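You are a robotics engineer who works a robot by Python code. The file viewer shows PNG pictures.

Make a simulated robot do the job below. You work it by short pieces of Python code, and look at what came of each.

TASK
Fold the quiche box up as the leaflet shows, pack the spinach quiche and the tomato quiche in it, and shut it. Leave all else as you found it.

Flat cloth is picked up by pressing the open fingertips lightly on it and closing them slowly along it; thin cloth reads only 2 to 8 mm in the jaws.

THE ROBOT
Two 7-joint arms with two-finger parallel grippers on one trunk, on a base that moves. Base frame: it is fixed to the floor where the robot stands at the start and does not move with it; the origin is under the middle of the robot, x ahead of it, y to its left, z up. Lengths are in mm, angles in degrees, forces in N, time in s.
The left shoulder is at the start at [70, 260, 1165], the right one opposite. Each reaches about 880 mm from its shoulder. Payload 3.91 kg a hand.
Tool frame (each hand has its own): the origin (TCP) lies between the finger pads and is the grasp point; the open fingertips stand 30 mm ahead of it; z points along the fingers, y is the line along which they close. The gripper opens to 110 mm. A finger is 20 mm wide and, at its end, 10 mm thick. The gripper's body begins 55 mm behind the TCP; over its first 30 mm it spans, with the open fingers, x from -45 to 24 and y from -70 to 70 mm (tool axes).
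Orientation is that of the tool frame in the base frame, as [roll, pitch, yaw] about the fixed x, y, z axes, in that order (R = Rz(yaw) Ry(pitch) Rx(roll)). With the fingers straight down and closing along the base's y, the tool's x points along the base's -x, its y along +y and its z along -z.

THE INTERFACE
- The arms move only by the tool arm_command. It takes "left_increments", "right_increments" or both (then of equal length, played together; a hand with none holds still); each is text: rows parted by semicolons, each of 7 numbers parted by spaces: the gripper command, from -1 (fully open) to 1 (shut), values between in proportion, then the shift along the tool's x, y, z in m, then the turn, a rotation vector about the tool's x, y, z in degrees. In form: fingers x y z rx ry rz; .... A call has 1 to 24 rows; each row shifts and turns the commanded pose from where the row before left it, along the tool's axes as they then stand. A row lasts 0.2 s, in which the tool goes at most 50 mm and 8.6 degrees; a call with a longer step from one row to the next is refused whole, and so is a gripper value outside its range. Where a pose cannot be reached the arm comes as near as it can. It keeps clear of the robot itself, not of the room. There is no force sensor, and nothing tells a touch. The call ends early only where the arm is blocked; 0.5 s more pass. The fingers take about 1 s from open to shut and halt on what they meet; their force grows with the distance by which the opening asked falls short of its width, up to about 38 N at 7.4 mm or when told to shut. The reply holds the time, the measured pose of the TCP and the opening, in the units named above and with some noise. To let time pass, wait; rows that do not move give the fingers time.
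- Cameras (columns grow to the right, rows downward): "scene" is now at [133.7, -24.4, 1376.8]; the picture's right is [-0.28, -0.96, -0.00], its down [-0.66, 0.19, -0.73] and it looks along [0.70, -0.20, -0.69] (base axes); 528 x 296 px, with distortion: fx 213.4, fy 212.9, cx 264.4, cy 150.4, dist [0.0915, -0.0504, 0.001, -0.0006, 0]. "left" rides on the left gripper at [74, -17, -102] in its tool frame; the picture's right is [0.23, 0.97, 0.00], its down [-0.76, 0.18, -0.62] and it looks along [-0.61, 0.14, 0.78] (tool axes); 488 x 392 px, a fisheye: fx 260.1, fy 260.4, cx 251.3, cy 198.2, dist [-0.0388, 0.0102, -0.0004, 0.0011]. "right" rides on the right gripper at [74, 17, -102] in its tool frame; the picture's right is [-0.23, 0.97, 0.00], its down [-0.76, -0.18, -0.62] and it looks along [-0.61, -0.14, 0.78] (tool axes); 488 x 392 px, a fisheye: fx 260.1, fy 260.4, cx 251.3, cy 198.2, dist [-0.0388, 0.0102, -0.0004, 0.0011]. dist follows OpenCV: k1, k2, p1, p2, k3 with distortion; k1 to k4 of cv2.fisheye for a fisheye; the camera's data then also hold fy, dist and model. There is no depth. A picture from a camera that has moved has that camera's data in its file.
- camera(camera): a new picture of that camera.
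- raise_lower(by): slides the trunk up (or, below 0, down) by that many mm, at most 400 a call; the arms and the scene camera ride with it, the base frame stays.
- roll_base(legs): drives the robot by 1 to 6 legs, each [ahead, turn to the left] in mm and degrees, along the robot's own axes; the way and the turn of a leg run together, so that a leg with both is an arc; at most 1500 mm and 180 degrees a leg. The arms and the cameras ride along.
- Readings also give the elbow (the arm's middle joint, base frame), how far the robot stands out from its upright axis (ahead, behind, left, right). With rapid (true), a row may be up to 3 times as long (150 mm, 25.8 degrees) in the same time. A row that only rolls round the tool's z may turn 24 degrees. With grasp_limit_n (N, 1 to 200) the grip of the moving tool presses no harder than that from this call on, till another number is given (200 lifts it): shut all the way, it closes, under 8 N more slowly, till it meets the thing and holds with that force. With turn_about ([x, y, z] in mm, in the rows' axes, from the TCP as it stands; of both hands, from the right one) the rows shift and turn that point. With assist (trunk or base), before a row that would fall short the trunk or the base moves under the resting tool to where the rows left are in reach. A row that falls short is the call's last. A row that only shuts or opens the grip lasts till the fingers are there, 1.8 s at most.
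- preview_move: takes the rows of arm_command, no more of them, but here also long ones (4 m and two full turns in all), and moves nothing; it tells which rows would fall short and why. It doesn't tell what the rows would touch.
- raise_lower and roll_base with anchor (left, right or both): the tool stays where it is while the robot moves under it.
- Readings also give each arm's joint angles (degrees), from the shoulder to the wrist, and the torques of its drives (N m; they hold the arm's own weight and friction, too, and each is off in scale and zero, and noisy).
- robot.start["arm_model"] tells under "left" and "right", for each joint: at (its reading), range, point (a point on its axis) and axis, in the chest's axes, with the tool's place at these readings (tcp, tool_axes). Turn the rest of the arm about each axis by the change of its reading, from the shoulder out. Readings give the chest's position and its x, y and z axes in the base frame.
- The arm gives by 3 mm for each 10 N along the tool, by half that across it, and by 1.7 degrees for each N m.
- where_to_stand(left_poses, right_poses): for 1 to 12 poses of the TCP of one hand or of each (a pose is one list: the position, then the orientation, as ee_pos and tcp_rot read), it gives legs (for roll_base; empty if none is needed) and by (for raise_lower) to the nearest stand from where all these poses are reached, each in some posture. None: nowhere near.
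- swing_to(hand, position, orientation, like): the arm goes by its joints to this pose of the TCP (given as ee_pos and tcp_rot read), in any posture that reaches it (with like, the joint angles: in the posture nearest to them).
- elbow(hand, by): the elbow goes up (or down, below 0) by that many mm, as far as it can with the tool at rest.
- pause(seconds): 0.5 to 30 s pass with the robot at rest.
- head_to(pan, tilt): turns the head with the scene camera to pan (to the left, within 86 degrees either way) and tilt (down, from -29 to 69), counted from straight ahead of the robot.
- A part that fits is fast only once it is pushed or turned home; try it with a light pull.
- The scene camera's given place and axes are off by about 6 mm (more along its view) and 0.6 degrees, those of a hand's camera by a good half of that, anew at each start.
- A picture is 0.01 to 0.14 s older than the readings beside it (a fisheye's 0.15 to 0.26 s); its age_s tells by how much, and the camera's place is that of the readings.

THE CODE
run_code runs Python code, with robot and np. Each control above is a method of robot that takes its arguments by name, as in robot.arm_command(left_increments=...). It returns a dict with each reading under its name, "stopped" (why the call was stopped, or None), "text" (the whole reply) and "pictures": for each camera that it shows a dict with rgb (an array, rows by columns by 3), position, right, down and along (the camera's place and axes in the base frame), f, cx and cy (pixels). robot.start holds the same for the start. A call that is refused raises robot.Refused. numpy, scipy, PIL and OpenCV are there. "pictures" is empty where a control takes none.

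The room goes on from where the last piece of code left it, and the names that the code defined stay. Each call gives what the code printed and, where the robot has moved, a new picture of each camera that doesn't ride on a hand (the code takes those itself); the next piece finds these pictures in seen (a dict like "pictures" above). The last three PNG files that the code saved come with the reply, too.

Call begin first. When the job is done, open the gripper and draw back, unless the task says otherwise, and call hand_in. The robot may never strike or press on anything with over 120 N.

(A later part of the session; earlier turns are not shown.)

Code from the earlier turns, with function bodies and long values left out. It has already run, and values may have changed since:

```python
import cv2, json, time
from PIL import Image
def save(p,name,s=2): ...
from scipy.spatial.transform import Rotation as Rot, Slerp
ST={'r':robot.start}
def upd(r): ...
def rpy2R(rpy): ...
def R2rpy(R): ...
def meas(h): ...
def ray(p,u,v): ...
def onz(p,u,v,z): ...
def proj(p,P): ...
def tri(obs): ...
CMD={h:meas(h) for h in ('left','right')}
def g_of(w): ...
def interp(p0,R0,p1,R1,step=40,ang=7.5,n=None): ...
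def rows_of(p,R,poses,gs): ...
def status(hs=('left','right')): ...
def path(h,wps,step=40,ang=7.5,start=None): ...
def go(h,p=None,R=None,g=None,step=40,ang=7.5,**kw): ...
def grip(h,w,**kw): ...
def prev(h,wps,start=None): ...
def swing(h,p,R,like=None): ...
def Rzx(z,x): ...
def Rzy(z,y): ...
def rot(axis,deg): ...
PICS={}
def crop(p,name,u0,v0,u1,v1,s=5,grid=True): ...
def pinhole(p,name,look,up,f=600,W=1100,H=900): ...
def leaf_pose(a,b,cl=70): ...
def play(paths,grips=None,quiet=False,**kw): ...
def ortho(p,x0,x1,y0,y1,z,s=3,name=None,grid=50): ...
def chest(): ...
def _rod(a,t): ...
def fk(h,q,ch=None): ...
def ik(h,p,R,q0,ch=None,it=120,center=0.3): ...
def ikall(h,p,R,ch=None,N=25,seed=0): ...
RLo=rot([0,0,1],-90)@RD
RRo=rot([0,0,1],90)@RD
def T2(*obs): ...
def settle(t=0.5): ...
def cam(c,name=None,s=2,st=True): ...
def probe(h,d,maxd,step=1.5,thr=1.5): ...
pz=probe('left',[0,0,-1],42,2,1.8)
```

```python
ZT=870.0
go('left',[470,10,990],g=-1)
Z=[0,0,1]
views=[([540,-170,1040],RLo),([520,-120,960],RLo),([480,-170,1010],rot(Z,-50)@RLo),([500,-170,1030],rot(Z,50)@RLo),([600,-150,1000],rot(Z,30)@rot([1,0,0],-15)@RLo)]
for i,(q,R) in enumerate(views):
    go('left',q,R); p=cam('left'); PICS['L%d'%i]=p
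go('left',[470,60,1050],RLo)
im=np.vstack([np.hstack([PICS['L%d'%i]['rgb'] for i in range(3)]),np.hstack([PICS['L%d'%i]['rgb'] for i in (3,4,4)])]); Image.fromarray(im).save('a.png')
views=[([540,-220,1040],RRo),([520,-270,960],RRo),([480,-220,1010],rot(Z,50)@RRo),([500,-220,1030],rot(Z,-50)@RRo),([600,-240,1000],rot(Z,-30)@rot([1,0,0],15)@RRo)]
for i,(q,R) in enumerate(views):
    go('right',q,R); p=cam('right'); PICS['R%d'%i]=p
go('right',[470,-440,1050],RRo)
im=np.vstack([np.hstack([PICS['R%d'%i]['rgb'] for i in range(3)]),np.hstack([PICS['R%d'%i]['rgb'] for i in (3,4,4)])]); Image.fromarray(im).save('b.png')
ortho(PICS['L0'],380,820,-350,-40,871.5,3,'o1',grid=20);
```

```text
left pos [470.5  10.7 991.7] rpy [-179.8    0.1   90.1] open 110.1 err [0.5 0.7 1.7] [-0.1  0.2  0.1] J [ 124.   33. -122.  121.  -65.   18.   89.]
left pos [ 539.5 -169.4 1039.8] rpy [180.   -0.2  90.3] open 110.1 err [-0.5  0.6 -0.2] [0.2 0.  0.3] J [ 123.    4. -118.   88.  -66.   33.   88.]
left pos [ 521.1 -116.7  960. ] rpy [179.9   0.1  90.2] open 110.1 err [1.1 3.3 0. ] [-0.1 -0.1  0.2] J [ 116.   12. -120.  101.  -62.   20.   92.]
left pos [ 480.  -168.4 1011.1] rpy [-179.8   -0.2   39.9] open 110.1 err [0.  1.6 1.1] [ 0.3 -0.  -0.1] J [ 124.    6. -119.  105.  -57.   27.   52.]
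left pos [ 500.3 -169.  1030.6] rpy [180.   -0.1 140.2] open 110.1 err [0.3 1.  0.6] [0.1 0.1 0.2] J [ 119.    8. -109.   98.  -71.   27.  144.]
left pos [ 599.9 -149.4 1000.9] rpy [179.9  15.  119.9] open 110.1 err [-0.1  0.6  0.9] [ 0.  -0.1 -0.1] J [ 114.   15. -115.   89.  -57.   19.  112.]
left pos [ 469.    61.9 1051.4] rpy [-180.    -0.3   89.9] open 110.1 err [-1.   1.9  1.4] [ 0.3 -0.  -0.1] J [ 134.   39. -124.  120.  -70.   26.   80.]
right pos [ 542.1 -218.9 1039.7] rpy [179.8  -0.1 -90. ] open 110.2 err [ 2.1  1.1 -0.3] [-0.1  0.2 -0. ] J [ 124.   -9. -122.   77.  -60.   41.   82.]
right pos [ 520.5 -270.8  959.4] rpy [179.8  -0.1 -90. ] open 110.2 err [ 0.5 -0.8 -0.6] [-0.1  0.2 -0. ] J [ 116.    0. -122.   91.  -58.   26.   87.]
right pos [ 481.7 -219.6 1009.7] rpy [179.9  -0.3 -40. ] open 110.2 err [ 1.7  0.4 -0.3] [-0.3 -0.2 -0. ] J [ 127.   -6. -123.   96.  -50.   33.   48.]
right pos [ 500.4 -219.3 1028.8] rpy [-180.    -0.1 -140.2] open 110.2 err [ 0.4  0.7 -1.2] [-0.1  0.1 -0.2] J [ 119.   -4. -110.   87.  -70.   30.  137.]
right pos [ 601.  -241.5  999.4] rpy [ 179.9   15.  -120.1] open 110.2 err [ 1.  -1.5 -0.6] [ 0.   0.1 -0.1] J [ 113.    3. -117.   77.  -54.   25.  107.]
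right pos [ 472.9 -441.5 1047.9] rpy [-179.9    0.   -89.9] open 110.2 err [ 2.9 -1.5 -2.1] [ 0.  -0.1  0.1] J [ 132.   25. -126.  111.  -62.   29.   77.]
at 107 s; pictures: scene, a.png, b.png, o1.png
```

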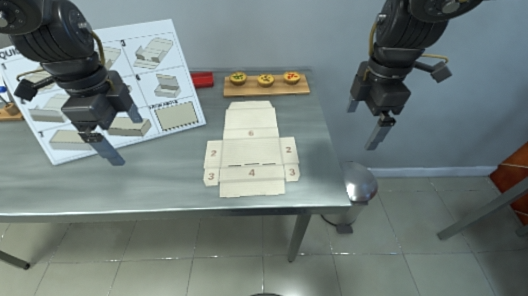

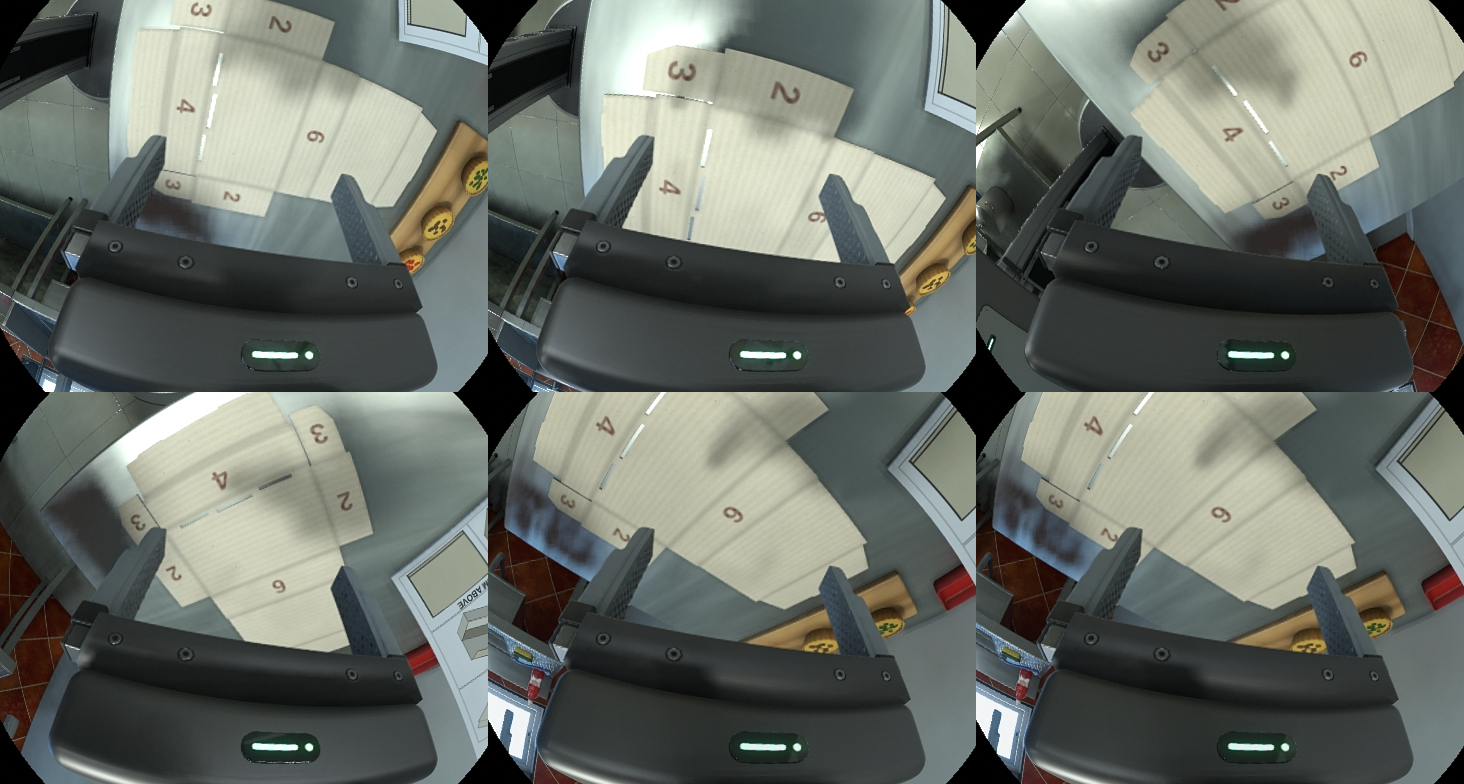

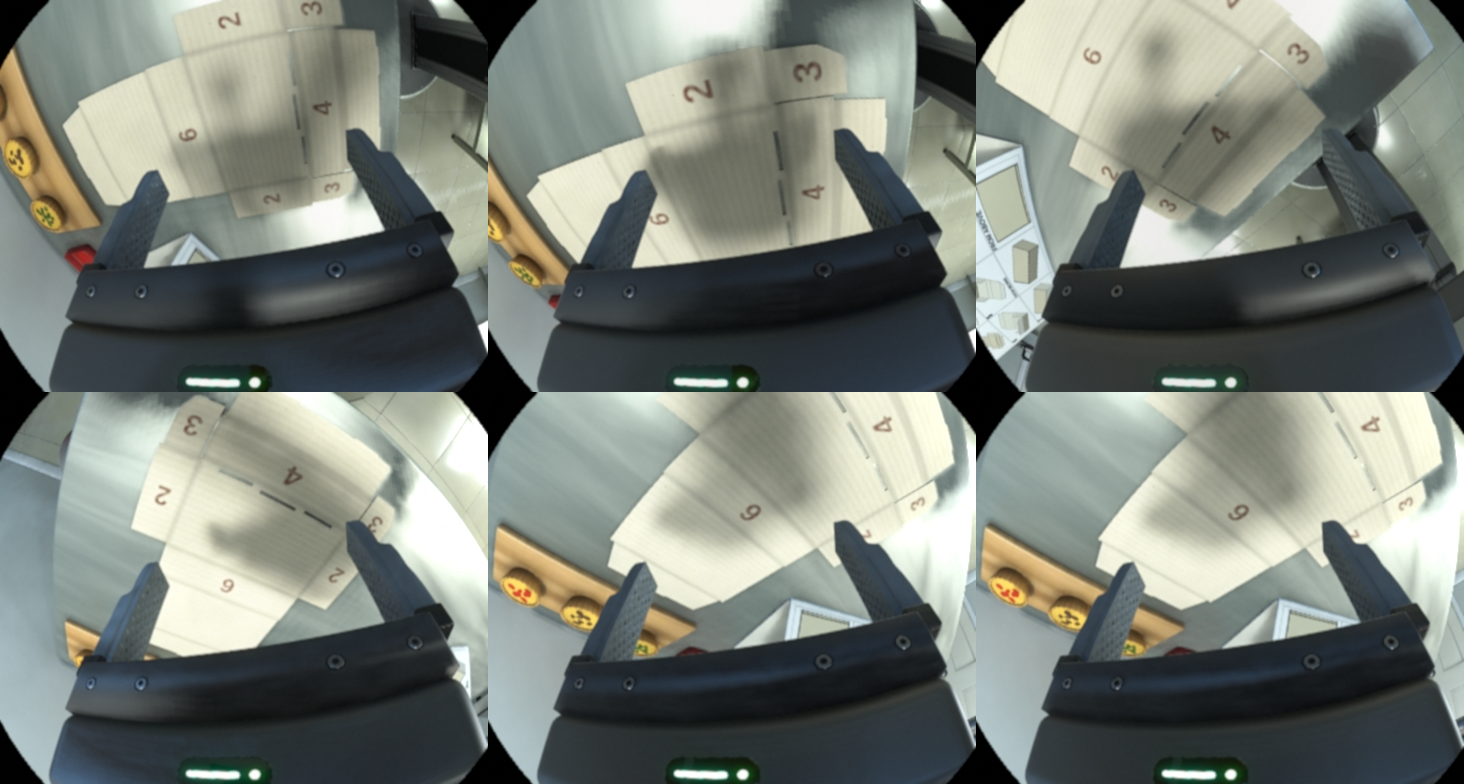

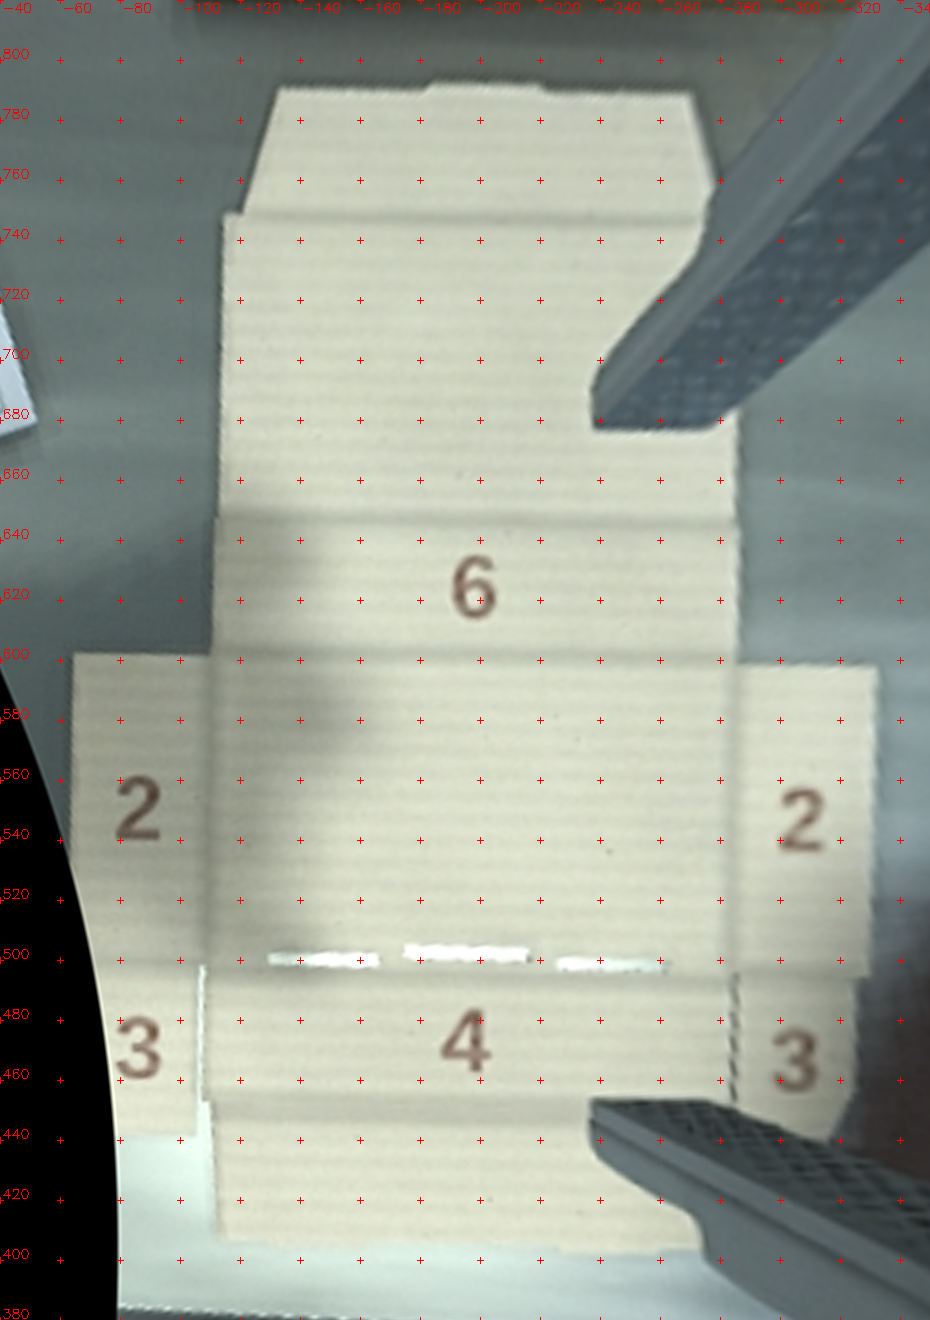

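```python
from scipy.optimize import least_squares
from scipy.ndimage import map_coordinates, gaussian_filter
PICS['S0']=cam('scene')
CAL={c:np.zeros(6) for c in ('left','right','scene')}
def calp(p,c=None):
    c=CAL[p['cam']] if c is None else c
    B=np.stack([p['right'],p['down'],p['along']],1); B=Rot.from_matrix(B).as_matrix()
    q=dict(p); q['position']=p['position']+B@c[:3]; B2=B@Rot.from_rotvec(np.radians(c[3:6])).as_matrix()
    q['right'],q['down'],q['along']=B2.T; return q
shp0=dict(ft=242,fv=69,fr=200,frv=80,lv=86,bv=87.5,D=52,sv=134,ev=129.5,e1=90,e2=108,ev2=121,i2=143,iv1=86,iv2=84)
keys=list(shp0)
def segs(s):
    S=[((s['ft'],25),(s['ft'],s['fv'])),((s['ft'],s['fv']),(s['fr'],s['frv'])),((s['fr'],s['lv']),(100,s['lv'])),((96,s['bv']),(54,s['bv'])),
       ((s['D'],90),(s['D'],s['sv'])),((s['D'],s['sv']),(-s['D'],s['sv'])),((-54,s['ev']),(-s['e1'],s['ev'])),((-s['e1'],s['ev']),(-s['e2'],s['ev2'])),((-s['e2'],s['ev2']),(-s['e2'],91)),
       ((-110,s['iv1']),(-s['i2'],s['iv2'])),((-s['i2'],s['iv2']),(-s['i2'],67)),((-s['i2'],28),(-s['i2'],0))]
    return S
NS=[max(2,int(np.linalg.norm(np.subtract(a,b))/6)) for a,b in segs(shp0)]
def samples(s,pose):
    P=[];T=[]
    for sg in (1,-1):
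        for (a,b),n in zip(segs(s),NS):
            a=np.array(a,float)*[1,sg];b=np.array(b,float)*[1,sg]
            t=(b-a)/np.linalg.norm(b-a); nrm=np.array([-t[1],t[0]])*-sg
            for f in np.linspace(0.15,0.85,n): P.append(a+(b-a)*f);T.append(nrm)
    P=np.array(P);T=np.array(T); c,sn=np.cos(np.radians(pose[2])),np.sin(np.radians(pose[2])); M=np.array([[c,-sn],[sn,c]])
    P=P@M.T+pose[:2];T=T@M.T
    return np.c_[P,np.full(len(P),ZT+1.2)],np.c_[T,np.zeros(len(P))]
def gmask(p):
    m=np.ones(p['rgb'].shape[:2],np.uint8)
    if p['cam']=='left': poly=[(0,215),(70,205),(150,128),(172,130),(172,232),(325,255),(325,190),(338,168),(360,172),(410,255),(488,260),(488,392),(0,392)]
    elif p['cam']=='right': poly=[(0,265),(75,255),(140,165),(165,165),(175,200),(150,262),(365,228),(340,160),(340,122),(372,122),(440,205),(488,215),(488,392),(0,392)]
    else: return m
    cv2.fillPoly(m,[np.array(poly,np.int32)],0); return m
names=['L%d'%i for i in range(5)]+['R%d'%i for i in range(5)]+['S0']
def unpack(x): return {'left':x[0:6],'right':x[6:12],'scene':x[12:18]},x[18:21],dict(zip(keys,x[21:]))
x=np.r_[np.zeros(18),548,-196,-0.9,[shp0[k] for k in keys]]
def findedges(x,rng):
    cal,pose,s=unpack(x); P,N=samples(s,pose); out={}
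    for n in names:
        p=PICS[n]; q=calp(p,cal[p['cam']]); im=p['rgb'].astype(float); ch=gaussian_filter(im[...,0]*1.0-im[...,2]*0.6,0.6); m=gmask(p)
        uv=proj(q,P); T=np.cross(N,[0,0,1]); tt=proj(q,P+T)-uv; nn=np.c_[-tt[:,1],tt[:,0]]; nn/=np.linalg.norm(nn,axis=1)[:,None]; nn*=np.sign(((proj(q,P+N)-uv)*nn).sum(1))[:,None]
        ts=np.arange(-rng,rng+.01,0.25); L=[]
        for i in range(len(P)):
            pts=uv[i]+ts[:,None]*nn[i]
            if pts.min()<3 or pts[:,0].max()>im.shape[1]-4 or pts[:,1].max()>im.shape[0]-4: continue
            if not m[pts[:,1].astype(int),pts[:,0].astype(int)].all(): continue
            v=map_coordinates(ch,[pts[:,1],pts[:,0]],order=3,prefilter=False); g=-np.gradient(v,ts); k=g.argmax()
            if g[k]>8 and 0<k<len(ts)-1: L.append((i,*pts[k],*nn[i]))
        out[n]=np.array(L)
    return out
def res(x,E):
    cal,pose,s=unpack(x); P,N=samples(s,pose); r=[]
    for n in names:
        p=PICS[n]; e=E[n]; uv=proj(calp(p,cal[p['cam']]),P[e[:,0].astype(int)]); r.append(((uv-e[:,1:3])*e[:,3:5]).sum(1))
    r.append(x[:18]/np.tile([4,4,4,.5,.5,.5],3)); r.append((x[21:]-np.array([shp0[k] for k in keys]))/5)
    return np.concatenate(r)
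P,N=samples(shp0,np.array([0,0,0.])); print(P[0],N[0])
for rng in (9,6,3,2):
    E=findedges(x,rng); sol=least_squares(res,x,args=(E,),loss='soft_l1',f_scale=0.5); x=sol.x
    print(rng,[len(E[n]) for n in names],np.median(np.abs(sol.fun)).round(2),np.std(sol.fun).round(2))
cal,pose,s=unpack(x); print({k:v.round(2).tolist() for k,v in cal.items()},pose.round(2).tolist(),{k:round(v,1) for k,v in s.items()})
```

```text
[242.   31.6 871.2] [1. 0. 0.]
9 [93, 66, 80, 60, 110, 71, 65, 62, 63, 91, 172] 0.19 0.44
6 [96, 69, 82, 62, 110, 71, 66, 63, 68, 91, 172] 0.22 0.4
3 [98, 69, 84, 65, 111, 72, 66, 64, 71, 93, 172] 0.24 0.4
2 [99, 69, 84, 66, 111, 72, 66, 65, 72, 94, 172] 0.24 0.39
{'left': [-0.86, -4.84, -8.21, -0.01, 0.01, -0.26], 'right': [1.02, -1.94, 4.55, -0.01, -0.1, -0.04], 'scene': [-1.5, -4.59, 6.61, -0.02, -0.23, 0.11]} [544.44, -190.21, -0.75] {'ft': np.float64(244.4), 'fv': np.float64(69.2), 'fr': np.float64(200.4), 'frv': np.float64(81.6), 'lv': np.float64(87.2), 'bv': np.float64(88.6), 'D': np.float64(53.1), 'sv': np.float64(135.7), 'ev': np.float64(131.4), 'e1': np.float64(90.0), 'e2': np.float64(110.1), 'ev2': np.float64(121.4), 'i2': np.float64(145.1), 'iv1': np.float64(86.2), 'iv2': np.float64(83.4)}
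at 107 s; pictures: scene
```

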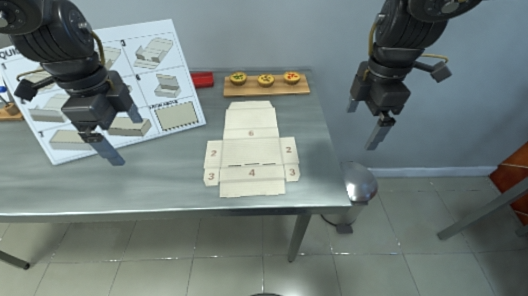

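```python
CAL.update({k:v.copy() for k,v in cal.items()}); BP=pose.copy(); SH=s
_cam0=cam
def cam(c,name=None,s=2,st=True):
    if st: settle()
    p=robot.camera(camera=c)['pictures'][c]; p['cam']=c
    p=calp(p)
    p['tools']={h:meas(h) for h in ('left','right')}; p['opens']={h:ST['r'][h+'_opening'] for h in ('left','right')}
    if name: PICS[name]=p; save(p,name+'.png',s)
    return p
def draw(p,lines,name=None,box=None,s=3,col=(255,0,0)):
    H,W=p['rgb'].shape[:2]; u0,v0,u1,v1=box or (0,0,W,H)
    im=cv2.resize(np.ascontiguousarray(p['rgb'][v0:v1,u0:u1]),None,fx=s,fy=s,interpolation=cv2.INTER_CUBIC)
    for L in lines:
        c=col
        if isinstance(L,tuple): L,c=L
        L=np.array(L,float); pts=np.concatenate([np.linspace(L[i],L[i+1],10) for i in range(len(L)-1)])
        uv=(proj(p,pts)-[u0,v0]+0.5)*s-0.5
        if np.abs(uv).max()>2e4: continue
        cv2.polylines(im,[(uv*16).astype(np.int32)],False,c,1,cv2.LINE_AA,4)
    if name: Image.fromarray(im).save(name+'.png')
    return im
def fingerlines(T,w):
    t,R=T; out=[]
    for sg in (1,-1):
        y0=sg*w/2;y1=sg*(w/2+10)
        for L in ([(10,y0,-30),(10,y0,30),(-10,y0,30),(-10,y0,-30)],[(10,y0,30),(10,y1,30),(10,y1,0)]):
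            out.append(np.array(L)@R.T+t)
    return out
a=draw(calp(PICS['L1']),fingerlines(PICS['L1']['tool'],110.1),box=(60,110,440,280),s=4)
b=draw(calp(PICS['R1']),fingerlines(PICS['R1']['tool'],110.1),box=(60,110,440,280),s=4)
Image.fromarray(np.vstack([a,b])).save('a.png')
ortho(calp(PICS['L1']),385,620,-230,-45,871.3,5,'o1',grid=10);
```

```text
at 107 s; pictures: a.png, o1.png
```

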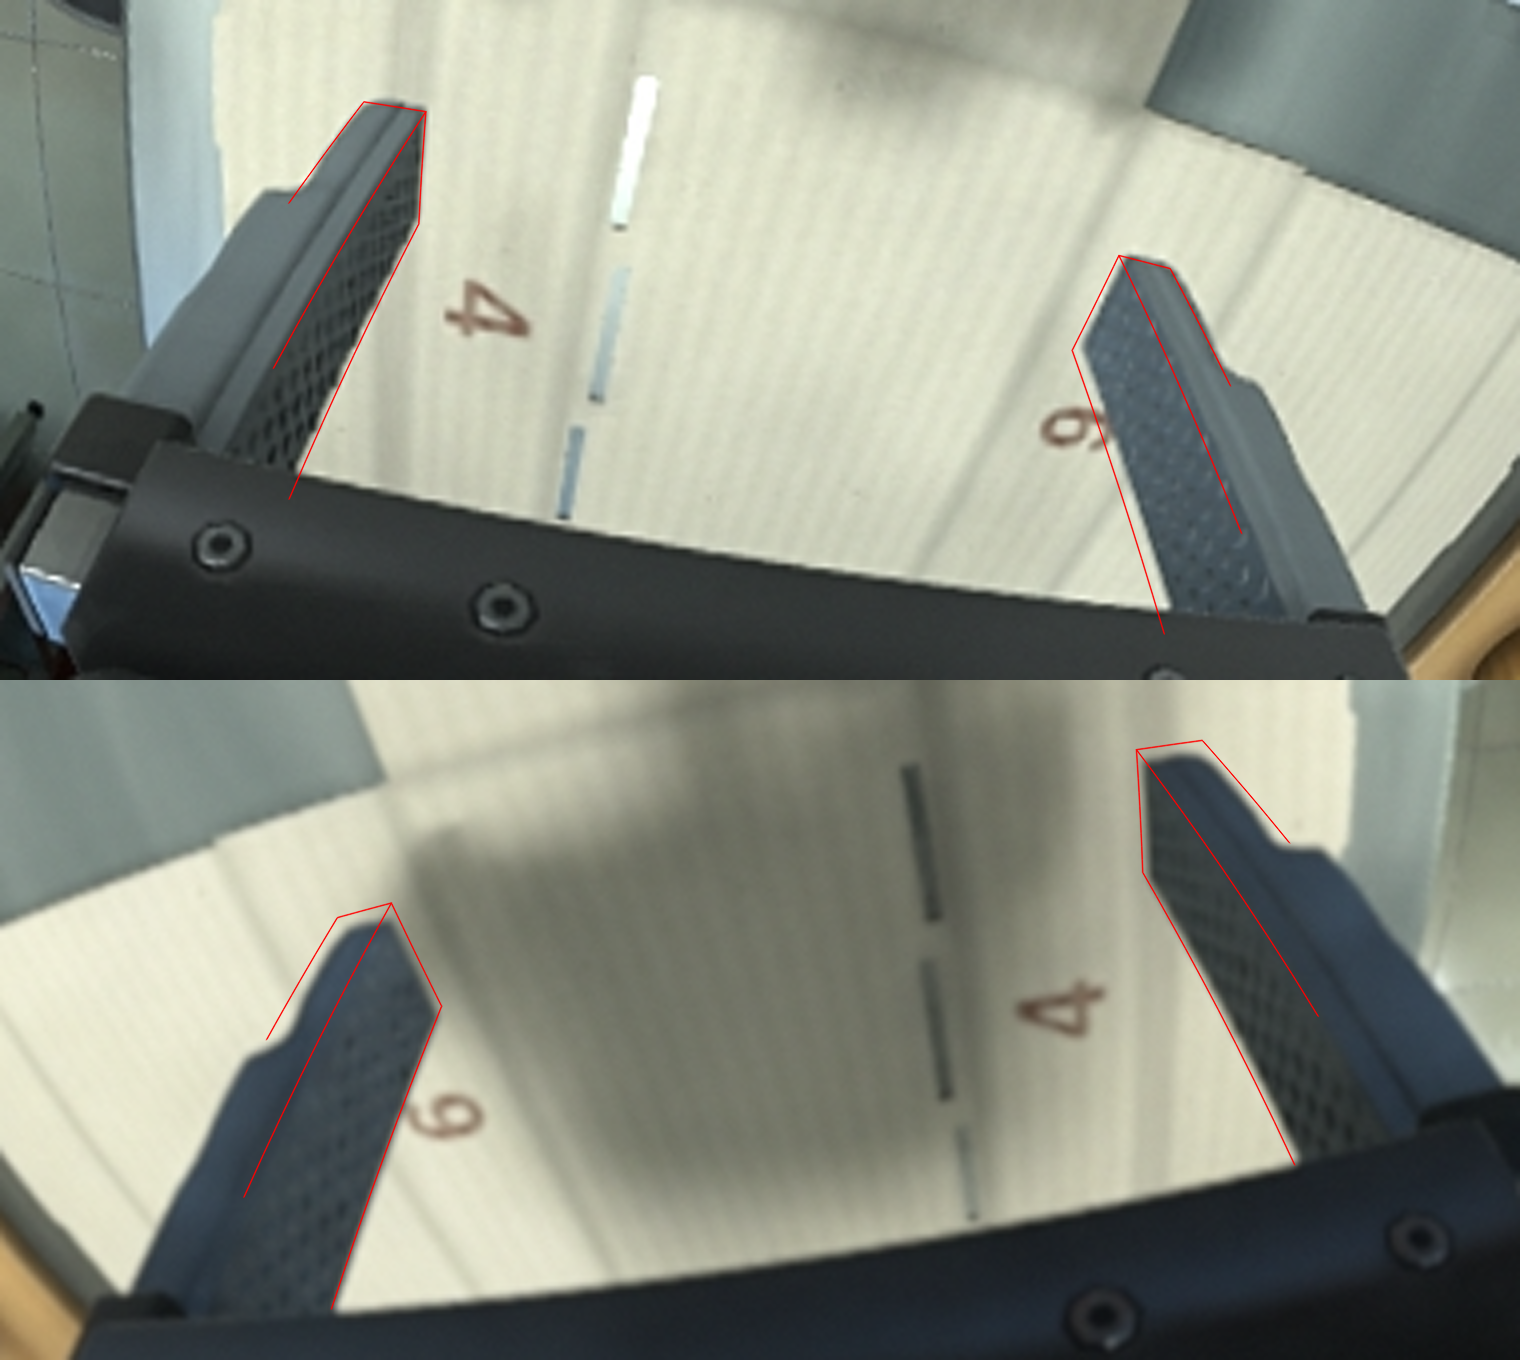

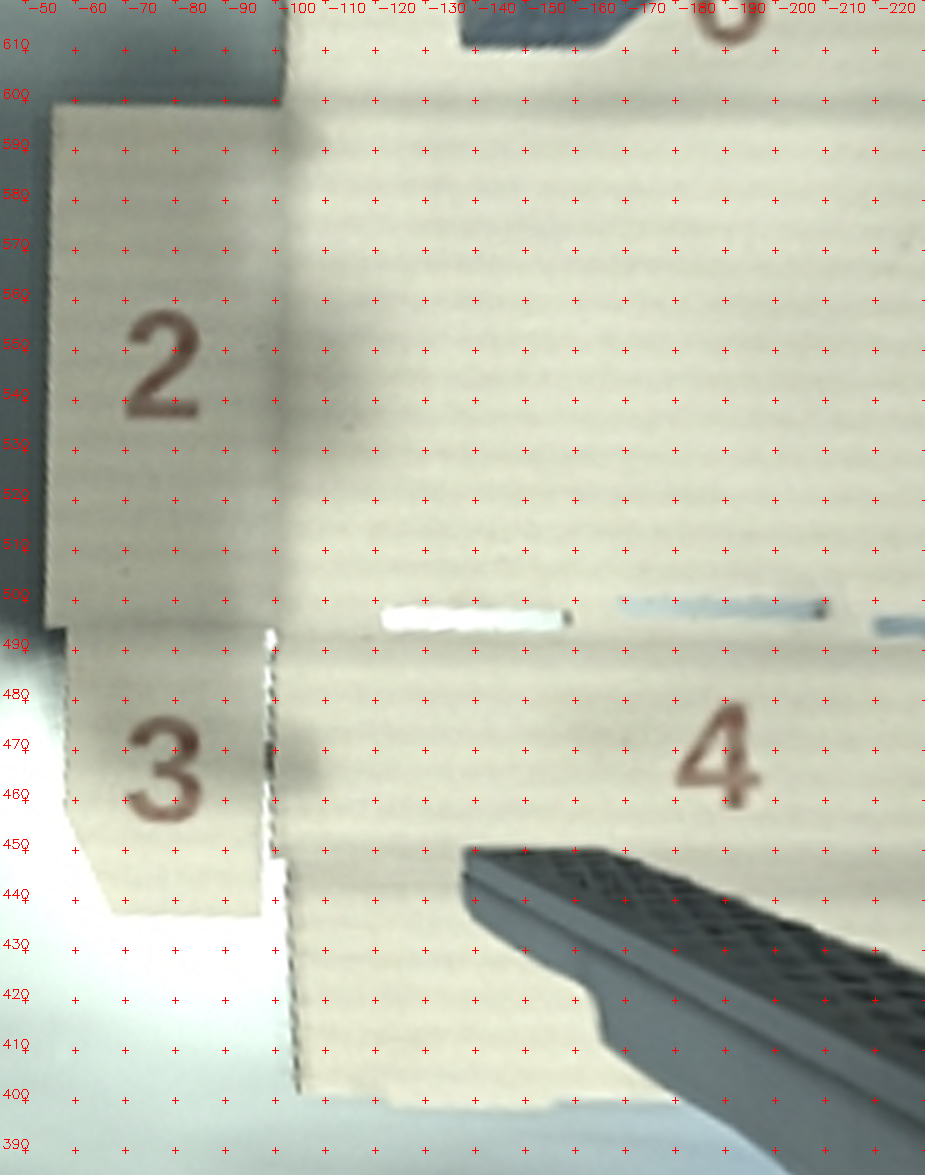

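```python
def Tm(R=np.eye(3),t=(0,0,0)):
    M=np.eye(4);M[:3,:3]=R;M[:3,3]=t;return M
def hinge(pt,ax,deg):
    R=rot(ax,deg);pt=np.array(pt,float);return Tm(R,pt-R@pt)
BOX=dict(x=BP[0],y=BP[1],yaw=BP[2],sl=0,sr=0,el=0,er=0,f=0,i=0,b=0,l=0,t=0)
def Bm(B=None):
    B=B or BOX; return Tm(rot(Z,B['yaw'])@rot([0,1,0],B.get('pitch',0))@rot([1,0,0],B.get('roll',0)),(B['x'],B['y'],ZT+0.75+B.get('dz',0)))
def W(u,v,z=0,B=None): return (Bm(B)@[u,v,z,1])[:3]
def WR(R): return rot(Z,BOX['yaw'])@R
def toB(P,B=None): return (np.linalg.inv(Bm(B))@np.r_[P,1])[:3]
def panels(B=None):
    B=B or BOX; M=Bm(B); out={}
    def add(n,T,poly): out[n]=(np.c_[np.array(poly,float),np.zeros(len(poly)),np.ones(len(poly))]@T.T)[:,:3]
    add('base',M,[(54,89.5),(-53.5,89.5),(-53.5,-89.5),(54,-89.5),(54,89.5)])
    for sg,k in ((1,'l'),(-1,'r')):
        S=M@hinge((0,89.5*sg,0),(sg,0,0),B['s'+k]); add('s'+k,S,[(53,89.5*sg),(53,135.6*sg),(-51.7,135.6*sg),(-51.7,89.5*sg),(53,89.5*sg)])
        E=S@hinge((-51.7,0,0),(0,1,0),B['e'+k]); add('e'+k,E,[(-51.7,131.4*sg),(-88,131.4*sg),(-109.5,121.5*sg),(-109.5,92*sg),(-51.7,92*sg)])
        add('slot'+k,M,[(-51,32*sg),(-46,32*sg),(-46,69*sg),(-51,69*sg),(-51,32*sg)])
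    add('slotm',M,[(-48.5,21),(-43.5,21),(-43.5,-21),(-48.5,-21),(-48.5,21)])
    F=M@hinge((-53.5,0,0),(0,1,0),B['f']); add('f',F,[(-53.5,89.5),(-98.5,89.5),(-98.5,-89.5),(-53.5,-89.5)])
    F2=F@hinge((-98.5,0,0),(0,1,0),B['i']/2); I=F2@hinge((-103,0,0),(0,1,0),B['i']/2)
    add('i',I,[(-103,87),(-145.3,83.5),(-145.3,67),(-147.3,66),(-147.3,35),(-145.3,34),(-145.3,-34),(-147.3,-35),(-147.3,-66),(-145.3,-67),(-145.3,-83.5),(-103,-87),(-103,87)])
    K=M@hinge((54,0,0),(0,-1,0),B['b']); add('b',K,[(54,88.6),(99.5,88.6),(99.5,-88.6),(54,-88.6)])
    L=K@hinge((99.5,0,0),(0,-1,0),B['l']); add('l',L,[(99.5,87.2),(200.4,87.2),(200.4,-87.2),(99.5,-87.2)])
    Tt=L@hinge((200.4,0,0),(0,-1,0),B['t']); add('t',Tt,[(200.4,81.6),(244.4,69.2),(244.4,19),(246.6,18),(246.6,-18),(244.4,-19),(244.4,-69.2),(200.4,-81.6)])
    return out
def show(p,name,B=None,s=None,box=None,pad=25,only=None,extra=[]):
    pn=panels(B); H,Wd=p['rgb'].shape[:2]
    if box is None:
        uv=proj(p,np.concatenate(list(pn.values()))); box=(int(max(0,uv[:,0].min()-pad)),int(max(0,uv[:,1].min()-pad)),int(min(Wd,uv[:,0].max()+pad)),int(min(H,uv[:,1].max()+pad)))
    s=s or max(2,int(min(780/(box[2]-box[0]),900/(box[3]-box[1]))))
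    a=draw(p,[],None,box,s); b=draw(p,[v for k,v in pn.items() if only is None or k in only]+extra,None,box,s)
    Image.fromarray(np.hstack([a,b])).save(name+'.png'); return box,s
ortho(calp(PICS['L3']),340,460,-480,-60,870,3,'o1',grid=20)
ortho(calp(PICS['R3']),340,660,-480,-100,870,3,'o2',grid=20)
show(calp(PICS['L0']),'a',box=(100,0,460,240),s=2)
def side(sg,tilt,camtop=True):
    z=np.array([0,-sg*np.sin(np.radians(tilt)),-np.cos(np.radians(tilt))]); return Rzx(z,[0,-sg if camtop else sg,0])
def front(tilt,camtop=True):
    z=np.array([np.sin(np.radians(tilt)),0,-np.cos(np.radians(tilt))]); return Rzx(z,[1 if camtop else -1,0,0])
for bx in (0,-100):
  for dz in (0,120):
    ch=(np.array([bx-5,-194,1164.+dz]),rot(Z,-4.2)); out=[]
    for nm,q,R in [('lift',[365,-30,880],side(1,45)),('over',[365,-95,920],side(1,45)),('hold',[420,-160,900],side(1,25,False)),('ear',[310,-100,910],side(1,0,False)),('front',[230,-190,880],front(45)),('front2',[330,-190,930],front(45)),('front3',[230,-190,880],rot(Z,-40)@front(45))]:
        o=ikall('left',q,R,ch,N=10); out.append((nm,round(o[0][1]) if o else None, o[0][0].round(0).tolist() if o else None))
    print(bx,dz,out)
```

```text
0 0 [('lift', 8, [62.0, 65.0, -77.0, 136.0, -47.0, -2.0, -113.0]), ('over', 4, [77.0, 53.0, -87.0, 140.0, -46.0, -8.0, -97.0]), ('hold', 19, [95.0, 27.0, -102.0, 125.0, -55.0, -7.0, 99.0]), ('ear', None, None), ('front', None, None), ('front2', None, None), ('front3', None, None)]
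0 120 [('lift', 23, [40.0, 59.0, -72.0, 121.0, -41.0, -6.0, -135.0]), ('over', 17, [49.0, 51.0, -77.0, 127.0, -44.0, -14.0, -121.0]), ('hold', 30, [74.0, 28.0, -100.0, 114.0, -54.0, -18.0, 82.0]), ('ear', 10, [92.0, 5.0, -124.0, 134.0, -63.0, -21.0, 127.0]), ('front', 6, [-41.0, -17.0, -58.0, 126.0, 69.0, -19.0, 132.0]), ('front2', None, None), ('front3', 7, [-31.0, 2.0, -57.0, 137.0, 54.0, -54.0, 125.0])]
-100 0 [('lift', 27, [71.0, 58.0, -84.0, 117.0, -47.0, 9.0, -119.0]), ('over', 24, [78.0, 49.0, -85.0, 120.0, -47.0, 5.0, -107.0]), ('hold', 30, [94.0, 26.0, -102.0, 103.0, -54.0, 5.0, 83.0]), ('ear', 18, [111.0, 15.0, -117.0, 126.0, -61.0, 5.0, 111.0]), ('front', None, None), ('front2', None, None), ('front3', None, None)]
-100 120 [('lift', 38, [57.0, 53.0, -86.0, 104.0, -39.0, 7.0, -134.0]), ('over', 35, [62.0, 46.0, -84.0, 109.0, -42.0, 0.0, -124.0]), ('hold', 31, [77.0, 25.0, -98.0, 93.0, -53.0, -4.0, 69.0]), ('ear', 21, [93.0, 14.0, -120.0, 117.0, -63.0, -10.0, 104.0]), ('front', None, None), ('front2', 6, [39.0, 15.0, -80.0, 121.0, -11.0, -109.0, -86.0]), ('front3', 13, [61.0, 14.0, -113.0, 131.0, -56.0, -85.0, -35.0])]
at 107 s; pictures: o1.png, o2.png, a.png
```

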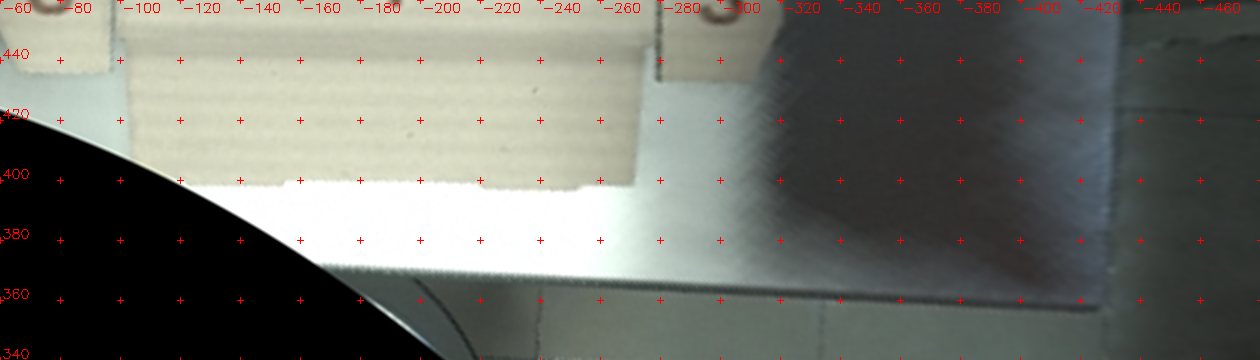

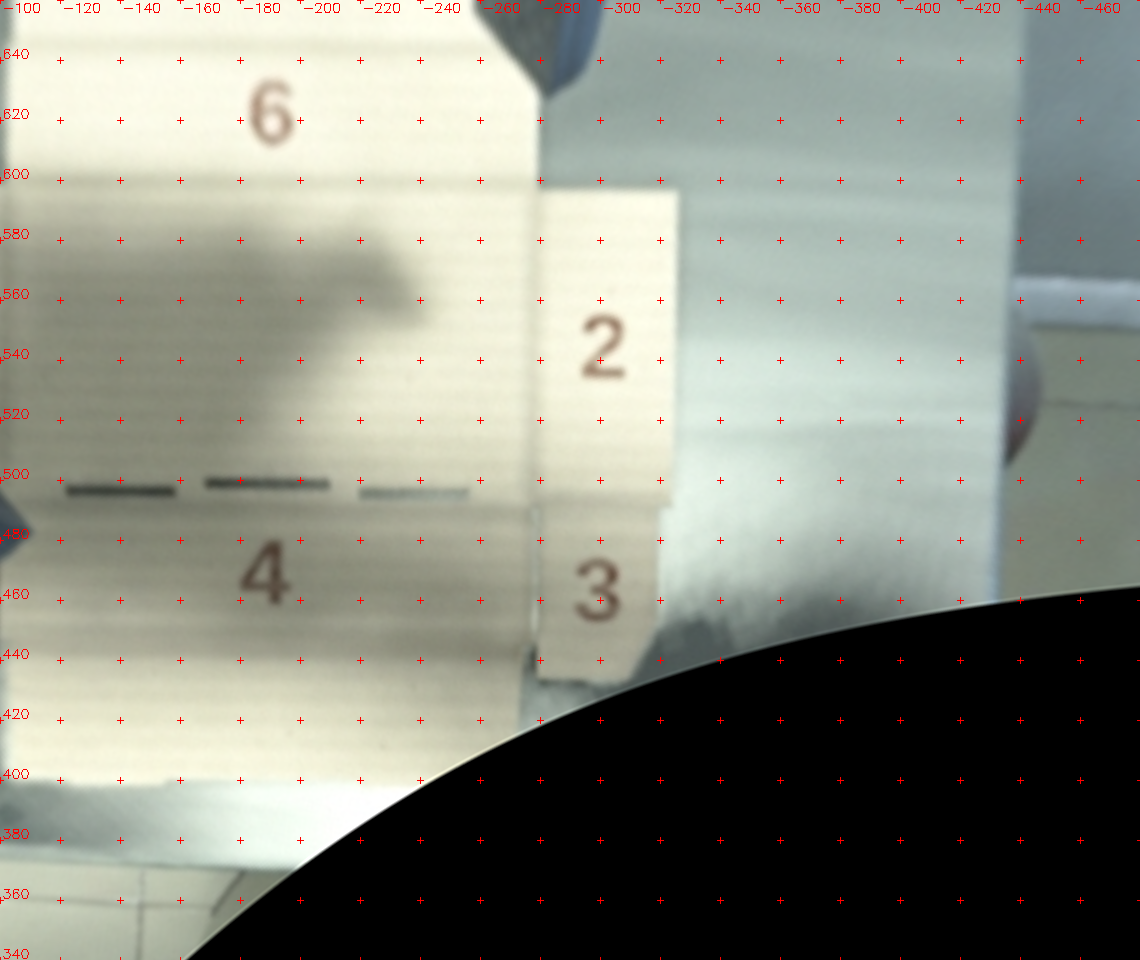

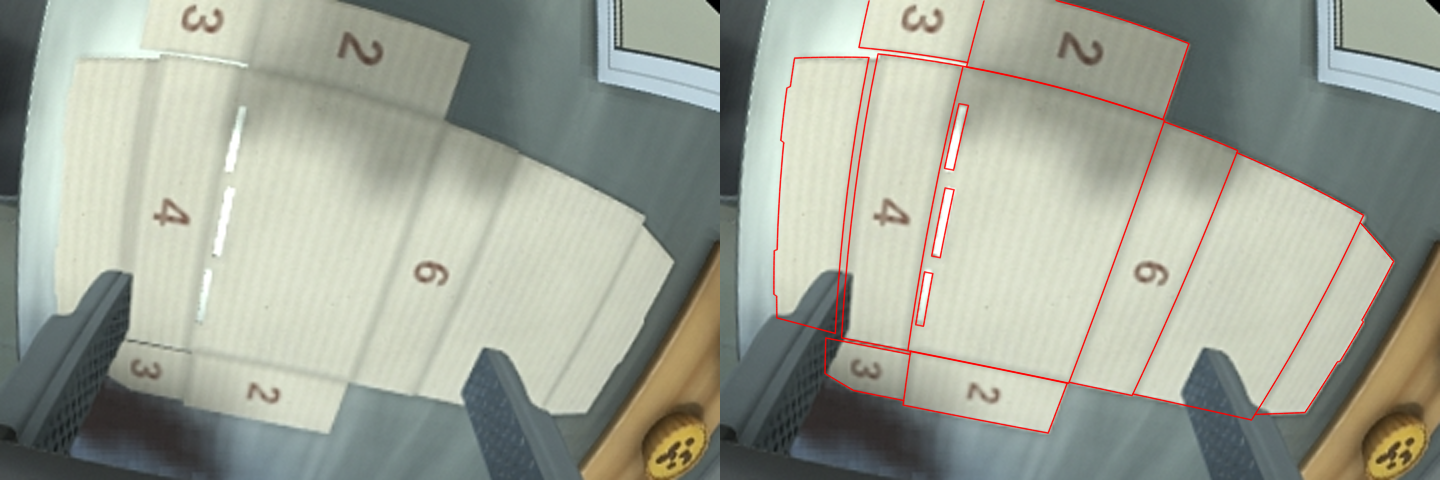

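```python
def xedge(y): return 371+0.05*(y+165)
def sync(): 
    for h in ('left','right'): CMD[h]=meas(h)
r=upd(robot.roll_base(legs=[[0,2],[-105,0]])); print(r['stopped'],r['robot x, y, heading'])
r=upd(robot.raise_lower(by=100)); print(r['stopped'],r['chest position']); sync()
r=upd(robot.head_to(pan=0,tilt=50))
p=cam('scene'); show(p,'a'); status()
```

```text
None [-112.1, -191.5, -1.9]
None [-108.0, -189.7, 1264.7]
left pos [ 354.7   83.4 1150. ] rpy [180.   -0.2  92.1] open 110.1 err [-0.6  0.1 -0.9] [-0.1 -0.  -0. ] J [ 134.   39. -124.  120.  -70.   26.   80.]
right pos [ 376.  -419.2 1147.2] rpy [180.   -0.1 -87.8] open 110.2 err [-1.5  0.6 -0.3] [ 0.1 -0.1  0. ] J [ 132.   25. -126.  111.  -62.   29.   77.]
at 113 s; pictures: scene, a.png
```

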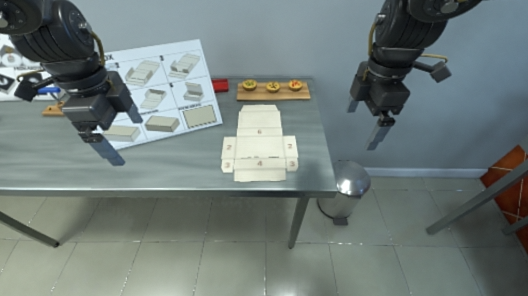

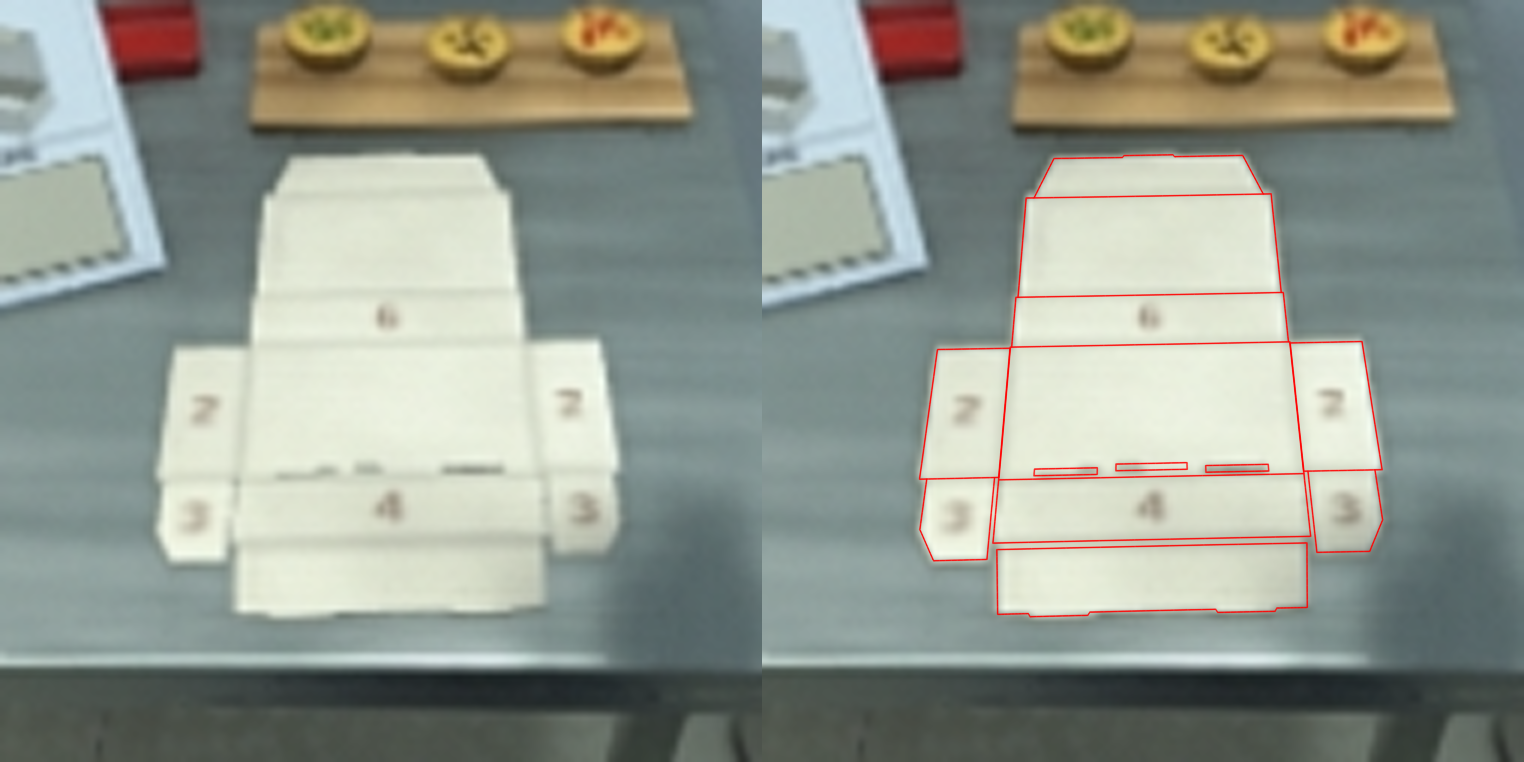

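```python
def tcp_for(pt,R,off): return np.array(pt,float)-R@np.array(off,float)
def exact(h,p=None,tol=0.7,n=3,axes=(1,1,1),quiet=True):
    # closed-loop trim of the measured position to p
    p=np.array(p,float)
    for i in range(n):
        e=(p-meas(h)[0])*np.array(axes)
        if np.linalg.norm(e)<tol: break
        go(h,CMD[h][0]+e*0.8,quiet=True)
    if not quiet: print('exact',h,meas(h)[0]-p)
def touch(h,d=(0,0,-1),maxd=12,step=1.2,press=2.2):
    d=np.array(d,float); p0,R=CMD[h]; s=0; hist=[(0,meas(h)[0]@d)]
    while s<maxd:
        s+=step; go(h,p0+d*s,R,quiet=True); hist.append((s,meas(h)[0]@d))
        back=[k for k in hist if hist[-1][1]-k[1]<0.35]
        if s-back[0][0]>=press: break
    print('touch',[(round(a,1),round(float(b),1)) for a,b in hist])
Rh=WR(side(-1,20,False))
q=tcp_for(W(25,-15,0.75),Rh,(10,0,30)); print(q)
go('right',q+[0,0,60],Rh,g=g_of(30))
go('right',q+[0,0,4],step=15); exact('right',q+[0,0,3],quiet=False)
touch('right',press=3.5); status(); print(ST['r']['right_joint torques'])
```

```text
[ 569.2 -206.4  903.1]
right pos [ 570.  -206.6  962. ] rpy [179.8  20.  -90.8] open 30.6 err [ 0.8 -0.2 -1.1] [0.  0.2 0. ] J [  93.  -10. -132.   36.  -42.   46.   66.]
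right pos [ 567.2 -204.6  906. ] rpy [179.9  20.  -90.8] open 30.6 err [-2.   1.8 -1.1] [ 0.   0.1 -0. ] J [  88.  -12. -137.   32.  -35.   46.   69.]
exact right [ 1.2 -0.8 -0.3]
touch [(0, -905.8), (1.2, -903.5), (2.4, -903.0), (3.6, -903.2), (4.8, -903.1), (6.0, -903.0)]
left pos [ 354.1   82.4 1151.8] rpy [179.8  -0.2  92.1] open 110.1 err [-1.2 -0.9  0.9] [-0.1 -0.2 -0. ] J [ 134.   39. -124.  120.  -70.   27.   80.]
right pos [ 568.3 -206.8  903. ] rpy [-180.    20.   -90.7] open 30.6 err [-1.8  1.2  3.9] [ 0.  -0.   0.1] J [  87.  -12. -138.   30.  -35.   47.   69.]
[18.36, -0.86, 1.09, -2.35, 0.05, 0.08, 0.12]
at 121 s; pictures: scene
```

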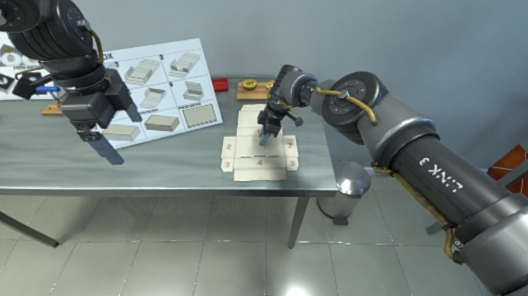

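```python
def drag(h,newB,step=12):
    M=Bm({**BOX,**newB})@np.linalg.inv(Bm()); p,R=CMD[h]
    go(h,M[:3,:3]@p+M[:3,3],M[:3,:3]@R,step=step,ang=3); BOX.update(newB)
drag('right',dict(x=470,y=-190,yaw=-2.0))
p=cam('scene'); show(p,'a')
```

```text
right pos [ 494.3 -207.3  903.6] rpy [-179.6   20.4  -91.8] open 30.0 err [-1.   1.   4.5] [ 0.4 -0.4  0.1] J [  89.    2. -117.   65.  -45.   18.   70.]
at 124 s; pictures: scene, a.png
```

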